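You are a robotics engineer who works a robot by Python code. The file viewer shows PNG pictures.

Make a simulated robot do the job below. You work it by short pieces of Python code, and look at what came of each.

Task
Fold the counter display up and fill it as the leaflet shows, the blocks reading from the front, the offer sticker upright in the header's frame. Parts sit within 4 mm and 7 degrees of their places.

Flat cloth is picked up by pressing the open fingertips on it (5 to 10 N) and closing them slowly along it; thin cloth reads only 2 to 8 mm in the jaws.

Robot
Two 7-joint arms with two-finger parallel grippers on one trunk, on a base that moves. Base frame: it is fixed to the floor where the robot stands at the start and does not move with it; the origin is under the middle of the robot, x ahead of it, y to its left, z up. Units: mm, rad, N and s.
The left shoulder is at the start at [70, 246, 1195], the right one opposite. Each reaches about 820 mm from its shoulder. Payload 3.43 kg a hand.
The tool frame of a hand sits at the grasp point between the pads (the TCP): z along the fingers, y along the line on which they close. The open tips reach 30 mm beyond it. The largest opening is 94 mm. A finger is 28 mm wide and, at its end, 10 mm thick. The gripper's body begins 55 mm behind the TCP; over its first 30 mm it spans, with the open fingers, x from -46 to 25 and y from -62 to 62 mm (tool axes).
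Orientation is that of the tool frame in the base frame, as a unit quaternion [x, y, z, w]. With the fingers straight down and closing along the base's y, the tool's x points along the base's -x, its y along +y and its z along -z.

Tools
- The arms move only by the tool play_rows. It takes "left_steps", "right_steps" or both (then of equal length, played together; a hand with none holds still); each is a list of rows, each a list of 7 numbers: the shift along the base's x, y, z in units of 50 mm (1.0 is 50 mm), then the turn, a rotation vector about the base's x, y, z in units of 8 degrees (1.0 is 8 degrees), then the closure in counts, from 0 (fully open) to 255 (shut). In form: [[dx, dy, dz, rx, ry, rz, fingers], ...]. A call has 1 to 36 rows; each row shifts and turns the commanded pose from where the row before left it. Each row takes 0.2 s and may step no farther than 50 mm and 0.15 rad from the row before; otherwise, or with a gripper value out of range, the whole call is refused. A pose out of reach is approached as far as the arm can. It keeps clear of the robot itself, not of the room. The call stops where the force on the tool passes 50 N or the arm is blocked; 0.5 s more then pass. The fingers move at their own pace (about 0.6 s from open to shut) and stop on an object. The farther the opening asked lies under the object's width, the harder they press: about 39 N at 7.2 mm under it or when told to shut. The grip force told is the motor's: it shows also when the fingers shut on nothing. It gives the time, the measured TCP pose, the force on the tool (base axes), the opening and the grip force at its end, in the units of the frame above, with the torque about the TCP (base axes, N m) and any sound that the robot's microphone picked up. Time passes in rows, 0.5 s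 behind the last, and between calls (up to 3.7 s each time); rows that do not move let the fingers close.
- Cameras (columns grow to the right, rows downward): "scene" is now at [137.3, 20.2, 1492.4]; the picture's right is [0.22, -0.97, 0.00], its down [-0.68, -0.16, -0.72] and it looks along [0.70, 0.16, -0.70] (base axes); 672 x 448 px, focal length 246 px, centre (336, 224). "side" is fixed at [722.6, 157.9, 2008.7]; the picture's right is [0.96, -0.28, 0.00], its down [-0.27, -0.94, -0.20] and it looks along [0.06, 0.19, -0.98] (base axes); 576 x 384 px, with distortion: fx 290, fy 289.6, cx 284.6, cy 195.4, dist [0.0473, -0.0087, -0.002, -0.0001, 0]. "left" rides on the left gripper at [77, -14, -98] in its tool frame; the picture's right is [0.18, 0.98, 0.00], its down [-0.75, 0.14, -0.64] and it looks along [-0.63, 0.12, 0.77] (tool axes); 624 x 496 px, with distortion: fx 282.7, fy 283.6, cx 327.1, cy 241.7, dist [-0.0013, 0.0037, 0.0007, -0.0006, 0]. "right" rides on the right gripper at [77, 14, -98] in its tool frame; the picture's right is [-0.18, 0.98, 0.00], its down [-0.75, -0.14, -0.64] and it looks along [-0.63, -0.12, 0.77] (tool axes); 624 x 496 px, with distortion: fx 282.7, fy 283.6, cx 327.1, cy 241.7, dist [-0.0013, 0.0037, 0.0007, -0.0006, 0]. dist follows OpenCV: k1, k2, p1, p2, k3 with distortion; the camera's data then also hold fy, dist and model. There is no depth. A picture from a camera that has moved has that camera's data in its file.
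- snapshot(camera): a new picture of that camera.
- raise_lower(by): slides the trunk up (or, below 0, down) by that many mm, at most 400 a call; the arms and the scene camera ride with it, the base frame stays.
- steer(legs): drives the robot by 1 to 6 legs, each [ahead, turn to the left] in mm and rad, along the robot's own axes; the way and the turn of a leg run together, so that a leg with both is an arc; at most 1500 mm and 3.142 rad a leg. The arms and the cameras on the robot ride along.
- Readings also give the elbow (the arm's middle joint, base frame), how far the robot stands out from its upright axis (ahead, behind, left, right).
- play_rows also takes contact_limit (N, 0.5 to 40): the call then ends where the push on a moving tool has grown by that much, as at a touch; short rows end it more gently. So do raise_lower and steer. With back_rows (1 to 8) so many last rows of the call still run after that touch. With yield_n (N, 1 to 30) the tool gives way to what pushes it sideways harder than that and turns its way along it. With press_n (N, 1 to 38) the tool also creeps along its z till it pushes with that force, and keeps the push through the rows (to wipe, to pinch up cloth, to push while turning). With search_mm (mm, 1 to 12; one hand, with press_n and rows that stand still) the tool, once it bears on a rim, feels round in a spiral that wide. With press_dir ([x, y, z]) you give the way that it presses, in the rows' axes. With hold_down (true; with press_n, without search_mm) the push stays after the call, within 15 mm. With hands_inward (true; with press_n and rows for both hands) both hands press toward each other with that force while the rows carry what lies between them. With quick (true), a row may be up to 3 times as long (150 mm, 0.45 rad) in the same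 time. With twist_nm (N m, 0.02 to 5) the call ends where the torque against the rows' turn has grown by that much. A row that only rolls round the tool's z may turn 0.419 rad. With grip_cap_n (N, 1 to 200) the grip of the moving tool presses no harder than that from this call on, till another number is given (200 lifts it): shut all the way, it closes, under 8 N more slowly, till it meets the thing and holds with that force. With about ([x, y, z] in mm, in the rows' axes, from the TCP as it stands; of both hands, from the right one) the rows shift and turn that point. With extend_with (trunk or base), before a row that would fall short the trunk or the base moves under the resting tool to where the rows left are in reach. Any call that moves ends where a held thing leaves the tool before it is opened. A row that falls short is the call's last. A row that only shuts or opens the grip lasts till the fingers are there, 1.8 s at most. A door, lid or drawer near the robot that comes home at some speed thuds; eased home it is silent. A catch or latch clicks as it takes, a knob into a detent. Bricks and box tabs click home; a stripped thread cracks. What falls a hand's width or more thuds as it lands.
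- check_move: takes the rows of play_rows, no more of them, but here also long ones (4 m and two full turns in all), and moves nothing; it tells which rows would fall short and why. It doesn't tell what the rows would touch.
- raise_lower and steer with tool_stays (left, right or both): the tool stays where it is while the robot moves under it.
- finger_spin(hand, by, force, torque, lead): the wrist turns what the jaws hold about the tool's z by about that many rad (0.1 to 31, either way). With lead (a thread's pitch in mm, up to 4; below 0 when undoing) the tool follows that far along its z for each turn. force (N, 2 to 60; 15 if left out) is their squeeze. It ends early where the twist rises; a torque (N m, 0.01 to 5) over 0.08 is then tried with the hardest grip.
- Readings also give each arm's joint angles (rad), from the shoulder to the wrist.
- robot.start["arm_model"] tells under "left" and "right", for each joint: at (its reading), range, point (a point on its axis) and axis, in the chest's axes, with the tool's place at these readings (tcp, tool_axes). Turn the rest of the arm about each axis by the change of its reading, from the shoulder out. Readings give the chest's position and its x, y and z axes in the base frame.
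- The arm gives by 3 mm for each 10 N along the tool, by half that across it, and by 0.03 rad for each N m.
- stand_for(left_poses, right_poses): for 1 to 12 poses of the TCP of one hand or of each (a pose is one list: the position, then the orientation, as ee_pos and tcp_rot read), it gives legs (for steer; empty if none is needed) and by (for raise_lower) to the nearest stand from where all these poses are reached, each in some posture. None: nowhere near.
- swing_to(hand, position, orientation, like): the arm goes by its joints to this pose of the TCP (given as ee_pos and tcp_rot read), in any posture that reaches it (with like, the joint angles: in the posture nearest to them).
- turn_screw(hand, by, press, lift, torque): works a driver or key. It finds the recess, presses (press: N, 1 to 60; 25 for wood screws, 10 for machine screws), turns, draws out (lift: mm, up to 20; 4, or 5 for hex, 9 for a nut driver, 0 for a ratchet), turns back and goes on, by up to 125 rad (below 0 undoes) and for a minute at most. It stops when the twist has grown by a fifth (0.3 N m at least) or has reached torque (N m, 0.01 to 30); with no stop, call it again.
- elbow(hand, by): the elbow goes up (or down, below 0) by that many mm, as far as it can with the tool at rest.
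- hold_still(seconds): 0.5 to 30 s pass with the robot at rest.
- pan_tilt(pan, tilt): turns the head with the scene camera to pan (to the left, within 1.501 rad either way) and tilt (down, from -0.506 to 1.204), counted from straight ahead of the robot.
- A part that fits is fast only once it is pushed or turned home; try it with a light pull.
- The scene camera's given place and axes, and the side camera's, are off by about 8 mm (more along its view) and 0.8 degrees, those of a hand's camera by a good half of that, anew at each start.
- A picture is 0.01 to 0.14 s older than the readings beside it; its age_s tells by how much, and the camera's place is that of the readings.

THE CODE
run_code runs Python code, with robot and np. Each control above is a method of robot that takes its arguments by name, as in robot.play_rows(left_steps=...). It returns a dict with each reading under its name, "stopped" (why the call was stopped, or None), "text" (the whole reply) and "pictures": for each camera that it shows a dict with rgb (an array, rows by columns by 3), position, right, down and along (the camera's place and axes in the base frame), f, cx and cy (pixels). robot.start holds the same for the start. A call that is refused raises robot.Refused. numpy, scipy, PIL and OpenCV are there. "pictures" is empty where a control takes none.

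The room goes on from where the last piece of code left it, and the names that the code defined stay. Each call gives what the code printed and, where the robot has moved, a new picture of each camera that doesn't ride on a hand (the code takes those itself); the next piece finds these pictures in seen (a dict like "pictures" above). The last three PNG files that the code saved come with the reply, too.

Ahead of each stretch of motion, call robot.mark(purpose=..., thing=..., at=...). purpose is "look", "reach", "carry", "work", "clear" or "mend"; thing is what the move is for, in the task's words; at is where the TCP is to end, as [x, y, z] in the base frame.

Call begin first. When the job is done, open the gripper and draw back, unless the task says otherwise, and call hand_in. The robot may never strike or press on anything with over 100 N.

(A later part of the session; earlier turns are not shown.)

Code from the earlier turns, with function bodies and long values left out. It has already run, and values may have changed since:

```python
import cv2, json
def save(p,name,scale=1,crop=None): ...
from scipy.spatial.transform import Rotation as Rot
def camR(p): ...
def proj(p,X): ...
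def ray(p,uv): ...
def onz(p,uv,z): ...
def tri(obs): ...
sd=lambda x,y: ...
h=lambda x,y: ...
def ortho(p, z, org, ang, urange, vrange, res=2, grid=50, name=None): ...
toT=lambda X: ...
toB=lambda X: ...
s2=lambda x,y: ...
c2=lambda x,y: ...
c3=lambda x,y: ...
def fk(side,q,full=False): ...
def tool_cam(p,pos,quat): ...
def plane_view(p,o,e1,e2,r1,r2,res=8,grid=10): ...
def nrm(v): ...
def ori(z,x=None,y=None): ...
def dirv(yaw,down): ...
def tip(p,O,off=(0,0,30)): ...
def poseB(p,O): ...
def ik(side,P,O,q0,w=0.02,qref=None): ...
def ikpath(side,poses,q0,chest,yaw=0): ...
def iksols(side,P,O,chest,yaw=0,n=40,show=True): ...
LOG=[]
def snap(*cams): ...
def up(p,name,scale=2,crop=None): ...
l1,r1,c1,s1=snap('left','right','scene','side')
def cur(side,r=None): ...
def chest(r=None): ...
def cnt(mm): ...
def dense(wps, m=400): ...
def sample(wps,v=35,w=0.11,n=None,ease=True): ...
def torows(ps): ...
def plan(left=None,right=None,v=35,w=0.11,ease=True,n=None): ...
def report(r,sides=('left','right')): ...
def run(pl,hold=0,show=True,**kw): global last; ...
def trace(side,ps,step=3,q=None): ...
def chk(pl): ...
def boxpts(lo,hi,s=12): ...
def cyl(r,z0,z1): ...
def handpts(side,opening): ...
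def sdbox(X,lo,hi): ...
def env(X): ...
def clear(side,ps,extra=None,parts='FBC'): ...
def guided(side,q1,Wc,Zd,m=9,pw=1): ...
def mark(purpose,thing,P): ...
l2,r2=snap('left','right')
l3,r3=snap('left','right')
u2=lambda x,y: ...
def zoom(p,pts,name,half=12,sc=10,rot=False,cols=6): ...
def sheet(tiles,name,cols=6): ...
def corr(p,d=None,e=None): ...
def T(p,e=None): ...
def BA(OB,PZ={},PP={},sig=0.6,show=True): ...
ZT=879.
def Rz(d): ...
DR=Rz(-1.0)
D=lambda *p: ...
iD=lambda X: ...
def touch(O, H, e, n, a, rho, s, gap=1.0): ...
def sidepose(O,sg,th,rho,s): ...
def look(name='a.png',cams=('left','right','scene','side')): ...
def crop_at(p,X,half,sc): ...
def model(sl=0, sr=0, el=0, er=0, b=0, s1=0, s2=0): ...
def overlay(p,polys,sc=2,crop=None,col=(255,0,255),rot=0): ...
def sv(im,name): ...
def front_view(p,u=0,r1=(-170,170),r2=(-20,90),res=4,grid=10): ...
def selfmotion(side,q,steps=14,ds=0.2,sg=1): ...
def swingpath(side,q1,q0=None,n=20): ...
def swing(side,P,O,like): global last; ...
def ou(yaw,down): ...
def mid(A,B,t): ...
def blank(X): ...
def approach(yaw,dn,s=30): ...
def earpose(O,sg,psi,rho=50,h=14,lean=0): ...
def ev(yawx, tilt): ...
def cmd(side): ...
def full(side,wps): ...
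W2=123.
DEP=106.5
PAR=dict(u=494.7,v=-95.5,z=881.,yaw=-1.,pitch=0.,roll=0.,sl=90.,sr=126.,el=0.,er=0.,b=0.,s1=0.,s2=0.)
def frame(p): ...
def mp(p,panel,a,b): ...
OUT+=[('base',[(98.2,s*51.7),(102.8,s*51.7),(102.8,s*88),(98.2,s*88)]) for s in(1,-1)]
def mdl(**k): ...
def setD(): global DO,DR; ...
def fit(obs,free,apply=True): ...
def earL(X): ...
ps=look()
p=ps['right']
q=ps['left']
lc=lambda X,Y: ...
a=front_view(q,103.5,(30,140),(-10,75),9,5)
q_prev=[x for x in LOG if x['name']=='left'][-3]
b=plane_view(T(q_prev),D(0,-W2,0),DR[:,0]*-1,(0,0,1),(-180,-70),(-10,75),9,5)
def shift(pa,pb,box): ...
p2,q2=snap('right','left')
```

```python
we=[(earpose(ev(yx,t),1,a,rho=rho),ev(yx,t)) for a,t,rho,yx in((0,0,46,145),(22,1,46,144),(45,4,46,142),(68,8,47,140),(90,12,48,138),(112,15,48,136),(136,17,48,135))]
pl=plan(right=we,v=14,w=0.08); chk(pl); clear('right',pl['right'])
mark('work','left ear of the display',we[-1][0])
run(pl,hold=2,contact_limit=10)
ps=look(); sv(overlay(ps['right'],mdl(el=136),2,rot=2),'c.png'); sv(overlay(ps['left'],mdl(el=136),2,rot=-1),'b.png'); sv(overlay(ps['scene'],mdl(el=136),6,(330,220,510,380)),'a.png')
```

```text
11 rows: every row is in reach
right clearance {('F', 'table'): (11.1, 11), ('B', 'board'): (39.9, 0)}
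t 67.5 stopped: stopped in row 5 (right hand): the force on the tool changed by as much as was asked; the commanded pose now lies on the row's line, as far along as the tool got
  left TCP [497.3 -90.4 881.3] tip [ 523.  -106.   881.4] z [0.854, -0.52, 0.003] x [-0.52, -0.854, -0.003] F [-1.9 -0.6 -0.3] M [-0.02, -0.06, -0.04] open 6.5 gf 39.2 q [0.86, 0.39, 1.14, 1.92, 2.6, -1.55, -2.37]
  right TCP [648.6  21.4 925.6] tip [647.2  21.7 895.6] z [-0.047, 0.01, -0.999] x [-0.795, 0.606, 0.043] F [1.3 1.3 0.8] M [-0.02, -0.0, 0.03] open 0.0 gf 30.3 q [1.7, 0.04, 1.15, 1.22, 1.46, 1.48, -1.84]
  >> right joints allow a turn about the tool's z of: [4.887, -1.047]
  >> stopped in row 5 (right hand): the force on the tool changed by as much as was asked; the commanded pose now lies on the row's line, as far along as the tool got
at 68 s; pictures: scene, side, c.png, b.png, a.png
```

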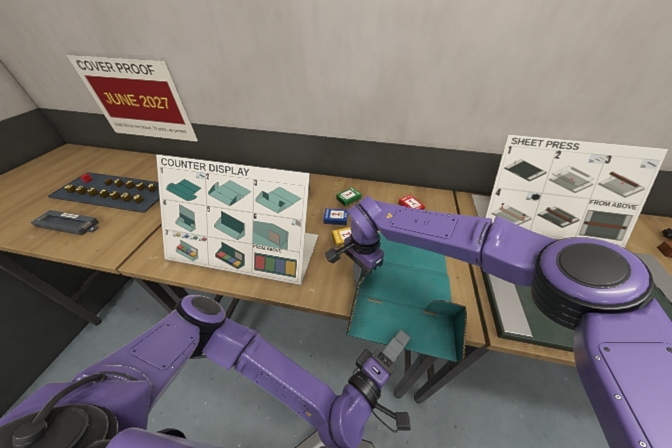

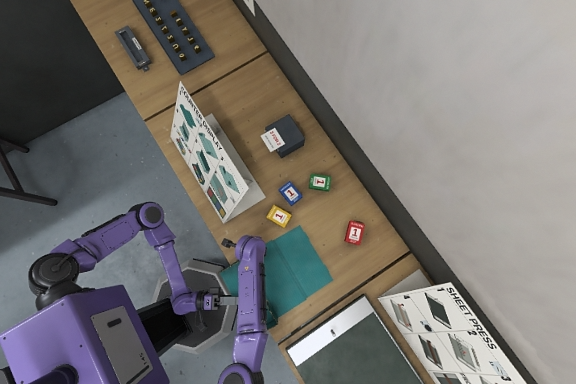

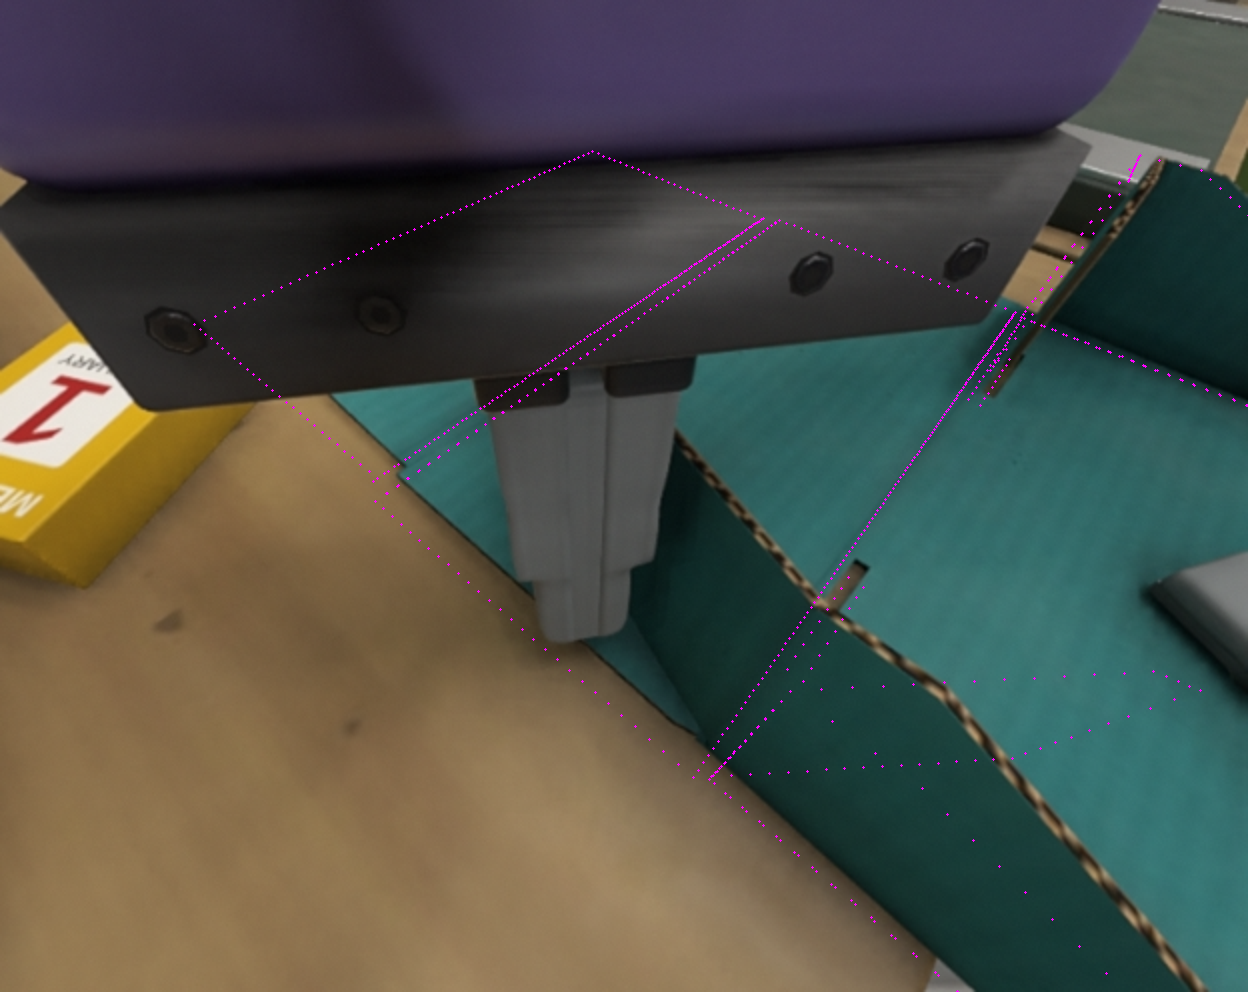

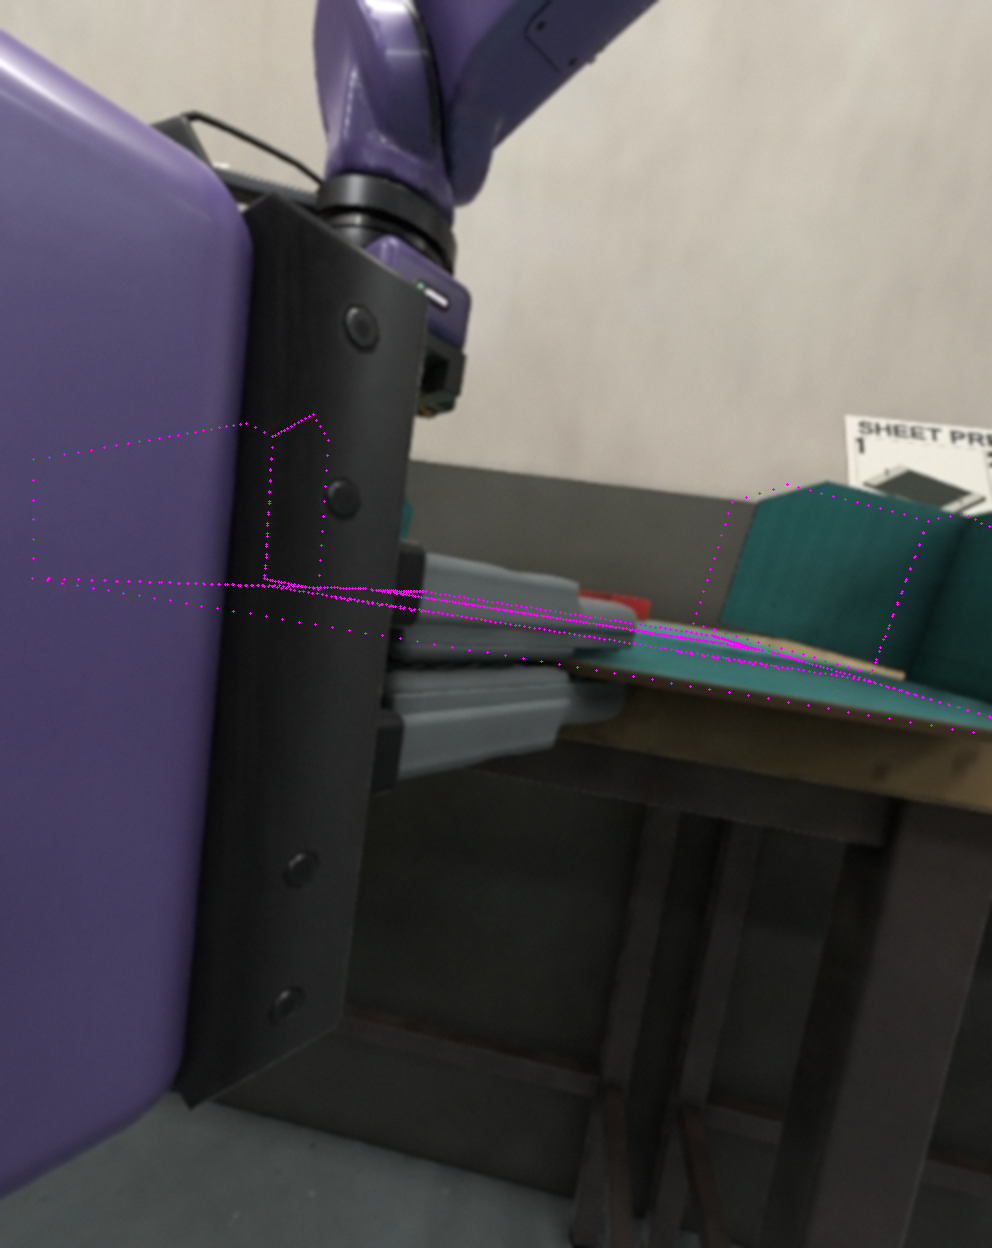

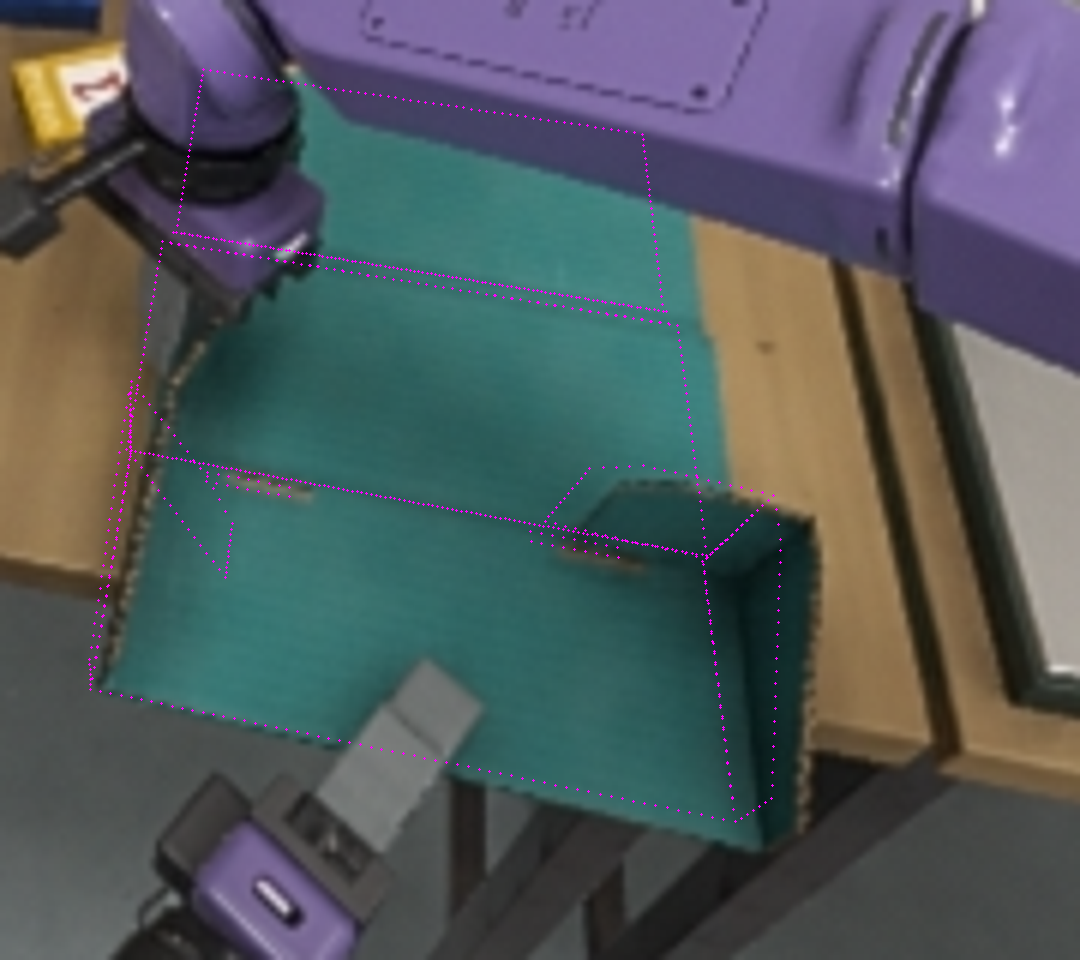

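```python
p=ps['right']; q=ps['left']
OUT[1]=('sl',[(0,0),(0,28.5),(85,61),(DEP-3,61),(DEP-3,0)]);OUT[2]=('sr',OUT[1][1]); OUT[3]=('el',[(0,3),(0,61),(50,61),(69,51),(69,3)]);OUT[4]=('er',OUT[3][1])
PAR.update(el=25.)
fit([(p,'sl',(85,61),u2(943,692)),(p,'el',(0,61),u2(820,604)),(p,'el',((0,61),(50,61)),u2(680,435)),(p,'el',((0,3),(50,3)),u2(635,620)),(p,'base',((0,W2+1),(100,W2+1)),u2(935,955)),(p,'base',((0,W2+1),(100,W2+1)),u2(740,775)),(p,'base',(100.5,51.7),u2(862,565)),(p,'base',(100.5,-51.7),u2(993,393)),(p,'b',(117.5,125),u2(399,477)),(p,'sr',(85,61),u2(1218,174)),(p,'sr',(103.5,61),u2(1162,161))],['u','v','yaw','sl','el','sr'])
sv(overlay(p,mdl(),2,rot=2),'c.png'); sv(overlay(q,mdl(),4,(200,0,400,220),rot=-1),'b.png')
P,O=cur('right'); print(iD(P+30*O[:,2]))
```

```text
{'u': 494.38, 'v': -96.15, 'yaw': -0.44, 'sl': 96.73, 'el': 20.52, 'sr': 84.35} res [ 1.6  2.  -1.6 -1.3  1.7 -2.3 -1.4  0.9 -1.1 -1.6  2.2 -2.7  0.7 -0.2 -1.8 -0.8  1.   0.9]
[151.9 119.1  14.6]
at 68 s; pictures: c.png, b.png
```

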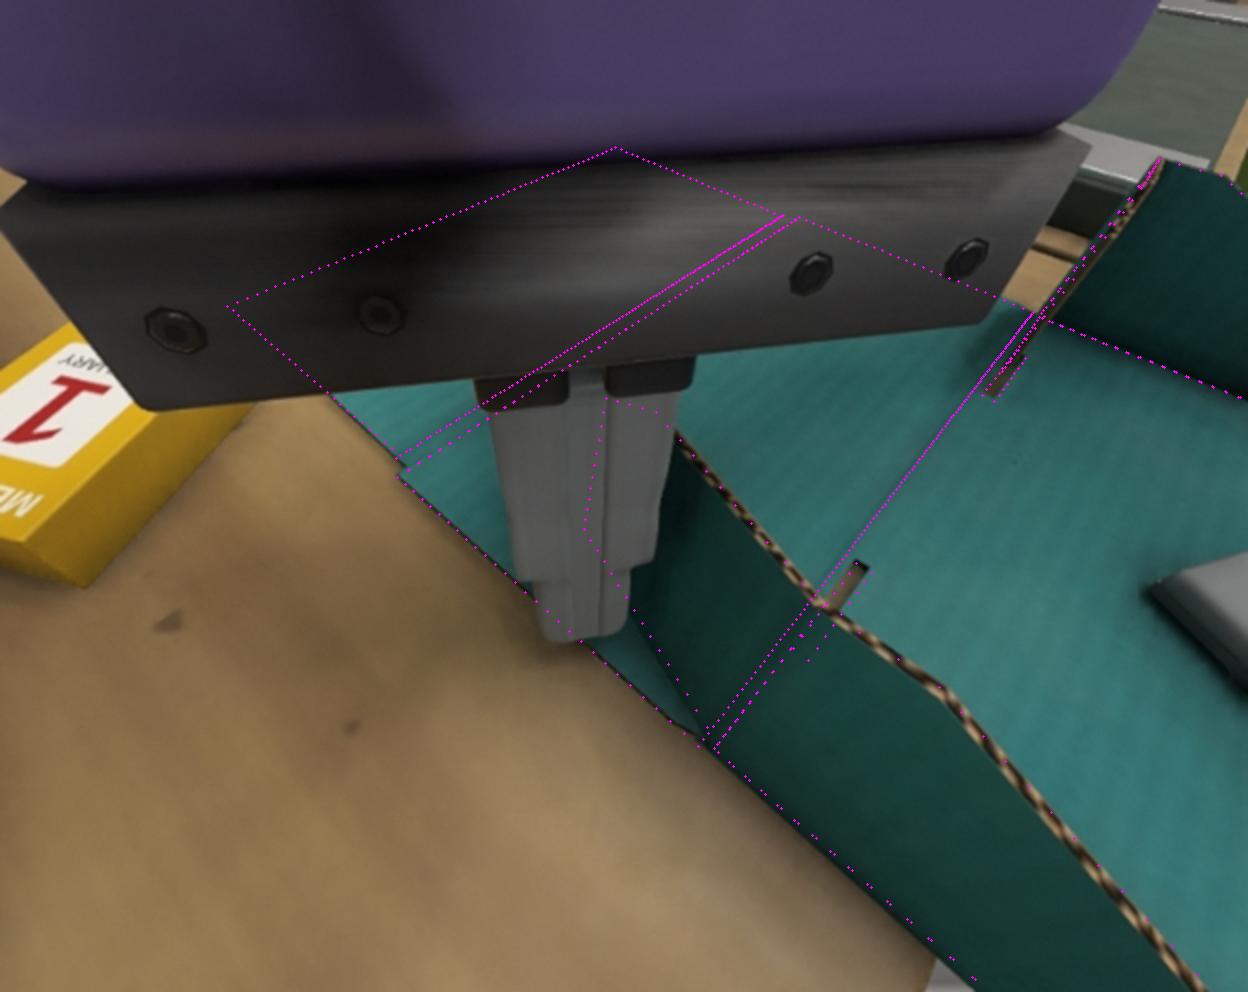

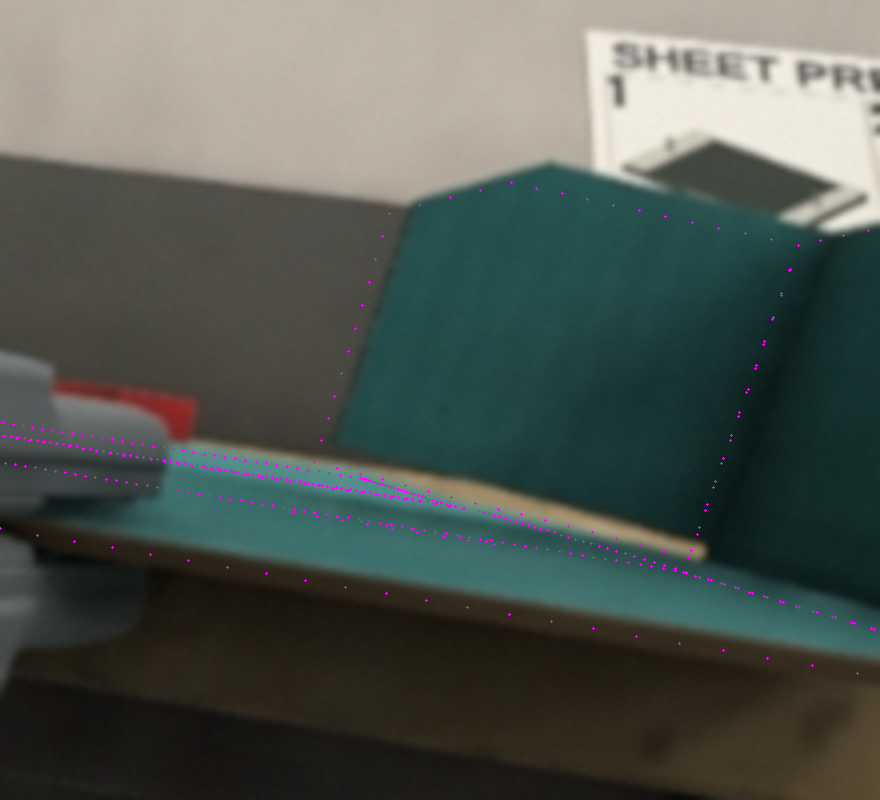

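```python
def et(yawx,tilt,dyaw): # tips lean by tilt toward the direction dyaw
    return ori(dirv(dyaw,90-tilt),x=dirv(yawx,0))
we=[]
for a,t,dy,rho,hh in((17,12,-112,52,11),(22,17,-115,54,10),(35,17,-125,54,11),(52,17,-140,53,12),(70,17,-155,52,12),(90,17,-170,50,13),(112,17,180,49,13),(136,17,175,48,13)):
    o=et(143-(a-17)*0.06,t,dy); we.append((earpose(o,1,a,rho=rho,h=hh),o)); print(a,iD(we[-1][0]+30*o[:,2]))
pl=plan(right=we,v=12,w=0.08); chk(pl); clear('right',pl['right']); trace('right',pl['right'],3)
```

```text
17 [157.1 122.1  11. ]
22 [157.4 113.6  10. ]
35 [152.5  99.6  11. ]
52 [144.6  88.3  12. ]
70 [134.   78.9  12. ]
90 [118.6  73.   13. ]
112 [99.5 71.6 13. ]
136 [78.8 78.9 13. ]
14 rows: every row is in reach
right clearance {('F', 'table'): (8.8, 5), ('B', 'board'): (42.9, 4), ('C', 'board'): (49.9, 4)}
0 tip [647.2  21.7 895.6] wrist [ 657.5   19.6 1115.4] elbow [ 486.6 -250.1 1219.3] [1.69, 0.05, 1.15, 1.22, 1.46, 1.48, -1.84] 0.0
3 tip [652.   25.4 892.4] wrist [ 667.5   62.6 1108.6] elbow [ 478.8 -193.8 1215.3] [1.69, -0.15, 1.06, 0.98, 1.46, 1.67, -1.98] 0.0
6 tip [646.5   0.  892.2] wrist [ 685.5   51.2 1102.6] elbow [ 478.  -189.7 1210.6] [1.68, -0.17, 1.01, 0.89, 1.48, 1.81, -2.1] 0.0
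9 tip [620.8 -22.1 893.6] wrist [ 682.5   -4.2 1104. ] elbow [ 487.  -253.3 1215.6] [1.68, 0.05, 1.1, 1.14, 1.55, 1.72, -1.99] 0.0
12 tip [585.7 -23.6 894. ] wrist [ 650.   -26.6 1104.4] elbow [ 485.2 -296.7 1216.7] [1.68, 0.21, 1.16, 1.38, 1.57, 1.6, -1.81] 0.0
14 tip [573.8 -17.8 894. ] wrist [ 637.9  -23.4 1104.4] elbow [ 484.8 -300.4 1216.5] [1.68, 0.22, 1.17, 1.43, 1.56, 1.58, -1.74] 0.0
at 68 s; pictures: scene, side
```

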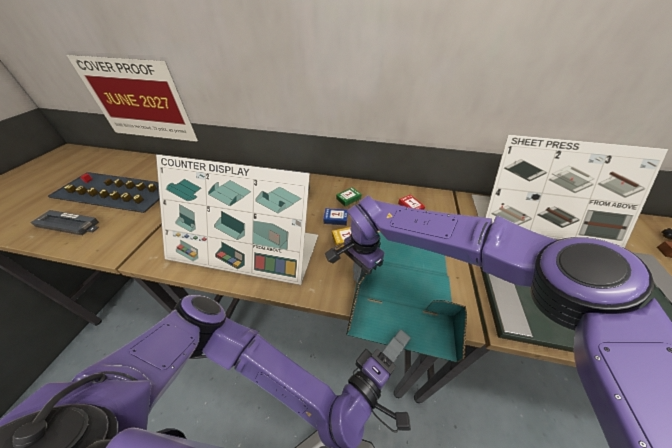

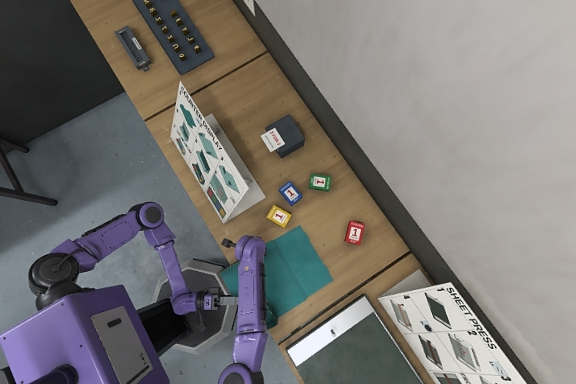

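```python
mark('work','left ear of the display',we[-1][0])
run(pl,hold=2,contact_limit=6)
ps=look(); sv(overlay(ps['right'],mdl(el=136,sl=88),2,rot=2),'c.png'); sv(overlay(ps['scene'],mdl(el=136,sl=88),6,(330,220,510,380)),'a.png')
```

```text
t 73.4 stopped: None
  left TCP [497.4 -90.4 881.4] tip [ 523.1 -105.9  881.5] z [0.857, -0.515, 0.002] x [-0.515, -0.857, -0.002] F [0.3 0.6 0.6] M [-0.02, -0.01, 0.11] open 6.5 gf 38.9 q [0.86, 0.39, 1.15, 1.92, 2.6, -1.56, -2.37]
  right TCP [580.3 -19.2 921.5] tip [571.5 -18.7 892.8] z [-0.292, 0.015, -0.956] x [-0.672, 0.709, 0.216] F [ 0.5  0.2 -0.6] M [-0.02, -0.03, -0.03] open 0.0 gf 30.6 q [1.68, 0.22, 1.16, 1.44, 1.56, 1.58, -1.74]
  >> left_mean force: [-1.1, 0.62, 0.2]
  >> right_mean force: [0.94, -0.76, -0.06]
  >> right joints allow a turn about the tool's z of: [4.712, -1.222]
at 73 s; pictures: scene, side, c.png, a.png
```

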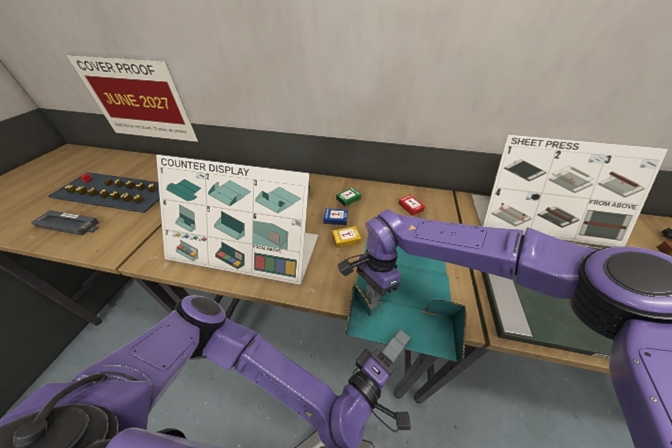

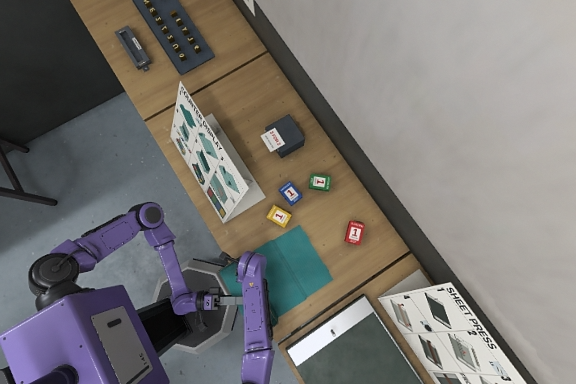

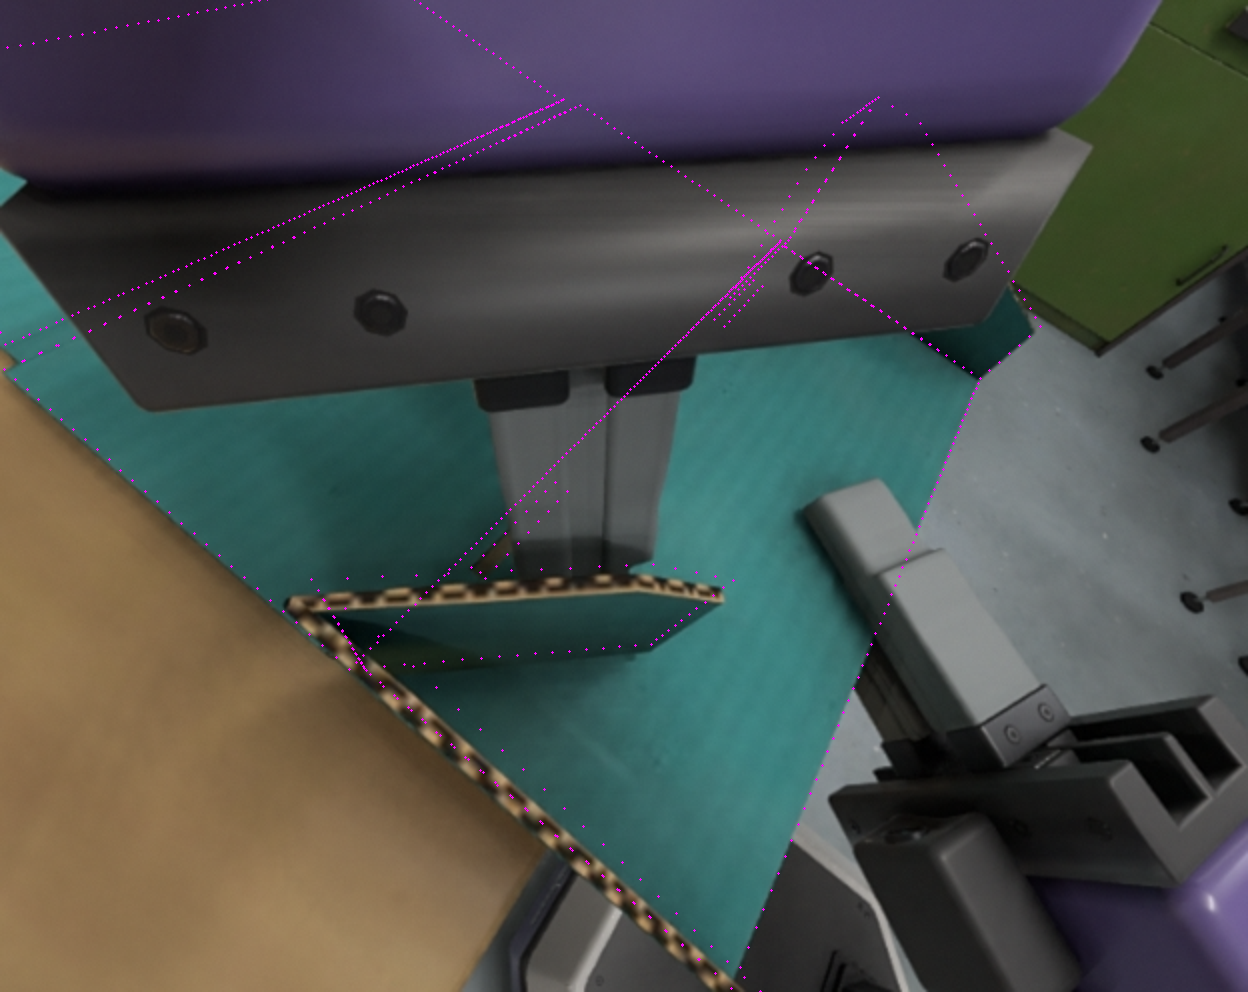

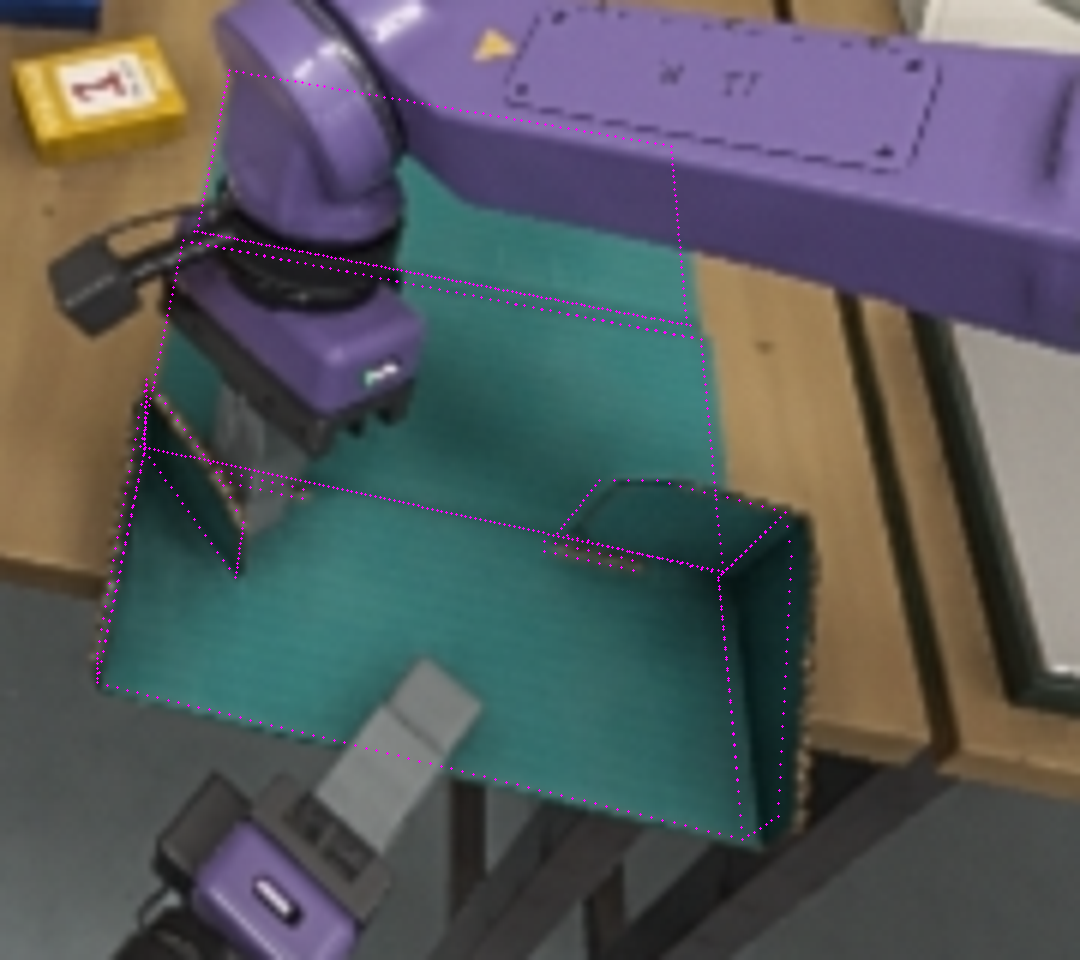

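```python
print(tri([(T(r2),u2(958,420)),(T(r3),u2(1120,358))]),tri([(T(r2),u2(1000,352)),(T(r3),u2(1238,212))]))
print(tri([(T(r2),u2(1118,682)),(T(r1),u2(925,613))]))
p=ps['right']; PAR.update(el=136.,sl=86.)
fit([(p,'el',(0,61),u2(292,603)),(p,'el',(50,61),u2(635,580)),(p,'el',(69,51),u2(722,595)),(p,'el',(69,3),u2(652,650)),(p,'base',(0,-W2),u2(979,379)),(p,'base',((0,0),(0,100)),u2(793,840)),(p,'b',(117.5,125),u2(7,371)),(p,'sr',(0,28.5),u2(1034,331)),(p,'sl',((0,28.5),(85,61)),u2(722,978))],['u','v','yaw','sl','el','sr'])
```

```text
(array([ 744.5, -362.5,  901.4]), [array([-0.1, -0.3]), array([0.2, 0.5])]) (array([ 737.3, -349.2,  960.2]), [array([0.5, 0.8]), array([-1. , -1.3])])
(array([ 574.4, -325.5,  906.4]), [array([-0.4,  1.1]), array([ 0.2, -0.6])])
{'u': 494.81, 'v': -95.56, 'yaw': -0.41, 'sl': 84.94, 'el': 136.84, 'sr': 94.33} res [ 2.9  2.  -4.  -0.6 -4.1  0.9 -0.1  1.4  0.1  0.2 -1.3  3.3  0.5 -1.9 -0.8  1. ]
at 73 s; pictures: none, as the robot has not moved
```

```python
PAR.update(sr=82.,er=91.)
_env=env
def env(X):
    E=_env(X); E['press']=sdbox(X,(566,-800,ZT),(915,-312,908)); E['bolt']=sdbox(X,(730,-370,ZT),(752,-343,975)); return E
def rot_about(P,O,piv,axis,deg,shift=(0,0,0)):
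    Rm=Rot.from_rotvec(nrm(axis)*np.radians(deg)).as_matrix(); return piv+Rm@(P-piv)+np.array(shift,float),Rm@O
PL0,OL0=cur('left')
PLup,OLup=rot_about(PL0,OL0,D(0,0,0),-DR[:,1],15,(0,0,8))
P,O=cur('right')
OB1=ou(80,40)
w1=[(earpose(O,1,140,rho=48,h=13),O),(earpose(O,1,112,rho=48,h=14),O),(earpose(O,1,76,rho=48,h=17),O)]
w2=[(tip(D(168,10,32),mid(O,OB1,0.2)),mid(O,OB1,0.2)),(tip(D(188,-100,45),mid(O,OB1,0.65)),mid(O,OB1,0.65)),(tip(D(192,-152,32),OB1),OB1)]
w3=[(tip(D(192,-148,22),OB1),OB1)]
def chain(side,segs):
    # segs: list of (waypoints, v, w); returns sampled poses of each, joined
    out=None
    for wps,v,w,*e in segs:
        W=full(side,wps)
        if out is not None: W[0]=out[-1]; W=[W[0]]+[(a,b,(x[2] if len(x)>2 else out[-1][2])) for (a,b,c),x in zip(W[1:],wps)]
        s=sample(W,v,w,None,*(e or [True])); out=s if out is None else out+s[1:]
    return out
R1=chain('right',[(w1[:1],5,.1,False),(w1[1:],12,.1,False),(w2,38,.13)])
Lup=sample(full('left',[(PLup,OLup)]),20,0.05)
R2=sample([R1[-1],(w3[0][0],OB1,255)],20,.1,len(Lup)-1)
pl={'right':R1+R2[1:],'left':[Lup[0]]*(len(R1)-1)+Lup}
chk(pl); clear('right',pl['right']); clear('left',pl['left']); trace('right',pl['right'],5)
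```

```text
25 rows: every row is in reach
right clearance {('F', 'table'): (8.8, 0), ('B', 'press'): (14.4, 25), ('B', 'bolt'): (-7.3, 16), ('F', 'press'): (24.0, 25), ('F', 'bolt'): (44.3, 18), ('B', 'table'): (43.4, 25)}
left clearance {('F', 'table'): (13.8, 21), ('B', 'table'): (57.4, 25)}
0 tip [571.5 -18.7 892.8] wrist [ 635.7  -22.  1103.2] elbow [ 483.5 -299.  1216.6] [1.68, 0.21, 1.16, 1.43, 1.56, 1.58, -1.74] 0.0
5 tip [613.8 -21.  896.7] wrist [ 677.9  -24.3 1107.1] elbow [ 485.5 -278.3 1212.8] [1.67, 0.14, 1.15, 1.22, 1.58, 1.65, -1.91] 0.0
10 tip [ 668.5 -112.3  916.5] wrist [ 724.1 -175.6 1119.7] elbow [ 465.5 -371.8 1205.4] [1.64, 0.47, 1.23, 1.25, 1.68, 1.56, -1.92] 0.0
15 tip [ 684.3 -220.7  924. ] wrist [ 687.4 -366.6 1088.6] elbow [ 384.8 -484.  1174.6] [1.49, 0.95, 1.38, 1.41, 1.95, 1.28, -1.79] 0.0
20 tip [ 685.7 -248.   910.6] wrist [ 656.5 -413.9 1052. ] elbow [ 351.9 -506.7 1158.7] [1.36, 1.08, 1.45, 1.46, 2.14, 1.1, -1.76] 0.0
25 tip [ 685.7 -244.9  903. ] wrist [ 656.5 -410.9 1044.4] elbow [ 354.  -504.8 1155.7] [1.35, 1.07, 1.45, 1.45, 2.14, 1.09, -1.77] 0.0
at 73 s; pictures: scene, side
```

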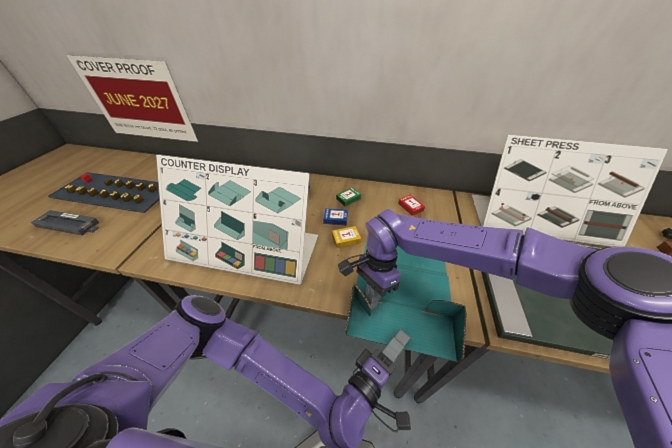

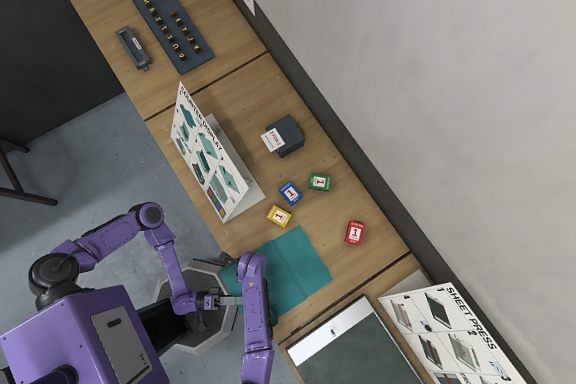

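```python
def polyd(X,poly):
    poly=np.array(poly); n=nrm(np.cross(poly[1]-poly[0],poly[2]-poly[1])); dn=(X-poly[0])@n; Y=X-np.outer(dn,n)
    inside=np.ones(len(X),bool); de=np.full(len(X),1e9); c=poly.mean(0)
    for i in range(len(poly)):
        a,b=poly[i],poly[(i+1)%len(poly)]; m=np.cross(n,b-a); m*=np.sign((c-a)@m); inside&=((Y-a)@m>=0)
        t=np.clip((X-a)@(b-a)/((b-a)@(b-a)),0,1); de=np.minimum(de,np.linalg.norm(X-a-np.outer(t,b-a),axis=1))
    return np.where(inside,np.abs(dn),de)-1
def disp(names=None,**k):
    M=mdl(**k)
    return lambda X:{OUT[i][0]:polyd(X,M[i]) for i in range(8) if names is None or OUT[i][0] in names}
PLup,OLup=rot_about(PL0,OL0,D(0,0,0),-DR[:,1],17,(0,0,10))
OB1=ou(66,40)
w2=[(tip(D(165,10,32),mid(O,OB1,0.2)),mid(O,OB1,0.2)),(tip(D(180,-100,48),mid(O,OB1,0.65)),mid(O,OB1,0.65)),(tip(D(180,-150,36),OB1),OB1)]
w3=[(tip(D(180,-148,22),OB1),OB1)]
R1=chain('right',[(w1[:1],5,.1,False),(w1[1:],12,.1,False),(w2,38,.13)])
Lup=sample(full('left',[(PLup,OLup)]),20,0.05)
R2=sample([R1[-1],(w3[0][0],OB1,255)],20,.1,len(Lup)-1)
pl={'right':R1+R2[1:],'left':[Lup[0]]*(len(R1)-1)+Lup}
chk(pl); clear('right',R1[5:],disp(el=90)); clear('right',R2,disp(el=90,pitch=17,z=891)); clear('left',pl['left'])
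clear('right',[(tip(D(188,-108,22),OB1),OB1,255)],disp(el=90,pitch=17,z=891,b=-5))
```

```text
27 rows: every row is in reach
right clearance {('F', 'table'): (12.7, 0), ('F', 'base'): (17.5, 0), ('F', 'sl'): (33.3, 0), ('F', 'el'): (-0.5, 0), ('F', 'b'): (9.7, 0), ('B', 'sl'): (55.9, 0), ('B', 'el'): (41.1, 0), ('F', 's1'): (49.9, 5), ('F', 's2'): (55.6, 6), ('B', 'er'): (50.9, 7), ('F', 'er'): (55.7, 7), ('B', 'sr'): (50.9, 7), ('F', 'sr'): (57.8, 11), ('B', 'bolt'): (12.9, 11), ('B', 'press'): (28.4, 14), ('F', 'press'): (32.6, 14), ('B', 'table'): (57.4, 14)}
right clearance {('F', 'table'): (13.3, 8), ('F', 'press'): (23.8, 8), ('F', 'b'): (19.4, 0), ('F', 's1'): (42.9, 0), ('F', 's2'): (48.6, 0), ('B', 'table'): (43.4, 8), ('B', 'press'): (14.4, 8), ('B', 'bolt'): (26.5, 0), ('B', 'sr'): (40.2, 8), ('B', 'er'): (40.2, 8)}
left clearance {('F', 'table'): (13.8, 22), ('B', 'table'): (55.0, 27)}
right clearance {('F', 'table'): (13.3, 0), ('F', 'press'): (50.7, 0), ('F', 'base'): (55.0, 0), ('F', 'sr'): (57.7, 0), ('F', 'er'): (58.3, 0), ('F', 'b'): (-0.2, 0), ('F', 's1'): (23.3, 0), ('F', 's2'): (29.7, 0), ('B', 'table'): (43.4, 0), ('B', 'press'): (14.4, 0), ('B', 'bolt'): (36.1, 0), ('B', 'base'): (36.3, 0), ('B', 'sr'): (19.3, 0), ('B', 'er'): (19.3, 0), ('B', 'b'): (34.6, 0), ('B', 's1'): (56.7, 0), ('B', 's2'): (59.6, 0)}
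at 73 s; pictures: scene, side
```

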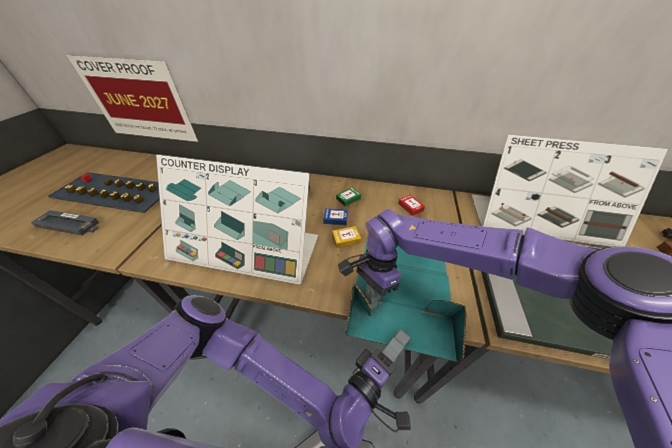

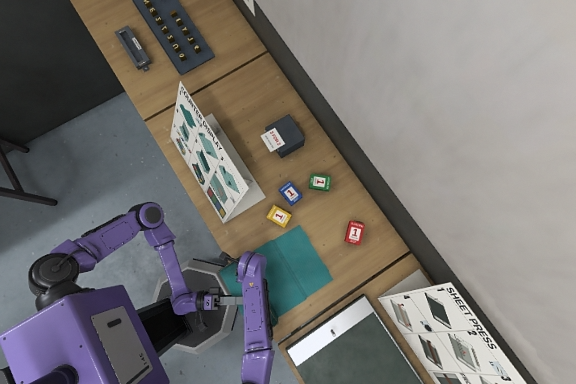

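```python
w2=[(tip(D(162,10,34),mid(O,OB1,0.2)),mid(O,OB1,0.2)),(tip(D(168,-100,54),mid(O,OB1,0.7)),mid(O,OB1,0.7)),(tip(D(176,-148,42),OB1),OB1)]
R1=chain('right',[(w1[:1],5,.1,False),(w1[1:],12,.1,False),(w2,38,.13)])
R2=sample([R1[-1],(w3[0][0],OB1,255)],20,.1,len(Lup)-1)
pl={'right':R1+R2[1:],'left':[Lup[0]]*(len(R1)-1)+Lup}
clear('right',pl['right'],parts='B')
mark('reach','back wall of the display',w3[0][0])
run(pl)
ps=look(); m=mdl(el=90,pitch=17,z=891)
sv(overlay(ps['right'],m,2),'c.png'); sv(overlay(ps['left'],m,2,rot=-1),'b.png'); sv(overlay(ps['scene'],m,6,(330,200,510,380)),'a.png')
```

```text
right clearance {('B', 'bolt'): (26.6, 16), ('B', 'press'): (14.4, 27), ('B', 'table'): (43.4, 27)}
t 79.3 stopped: None
  left TCP [498.3 -90.6 892. ] tip [ 522.9 -106.1  899.4] z [0.819, -0.517, 0.247] x [-0.494, -0.856, -0.153] F [-0.3 -0.3 -0.1] M [0.0, 0.08, -0.02] open 6.5 gf 38.5 q [0.85, 0.35, 1.09, 1.79, 2.38, -1.67, -2.32]
  right TCP [ 665.7 -266.4  924.4] tip [ 674.9 -245.3  905.2] z [0.305, 0.704, -0.641] x [0.26, 0.586, 0.768] F [-0.1  0.   0.4] M [0.03, 0.02, -0.01] open 0.0 gf 30.1 q [1.34, 1.22, 1.43, 1.7, 2.1, 0.77, -1.4]
  >> left joints allow a turn about the tool's z of: [0.873, -5.585]
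  >> right joints allow a turn about the tool's z of: [4.712, -1.571]
at 79 s; pictures: scene, side, c.png, b.png, a.png
```

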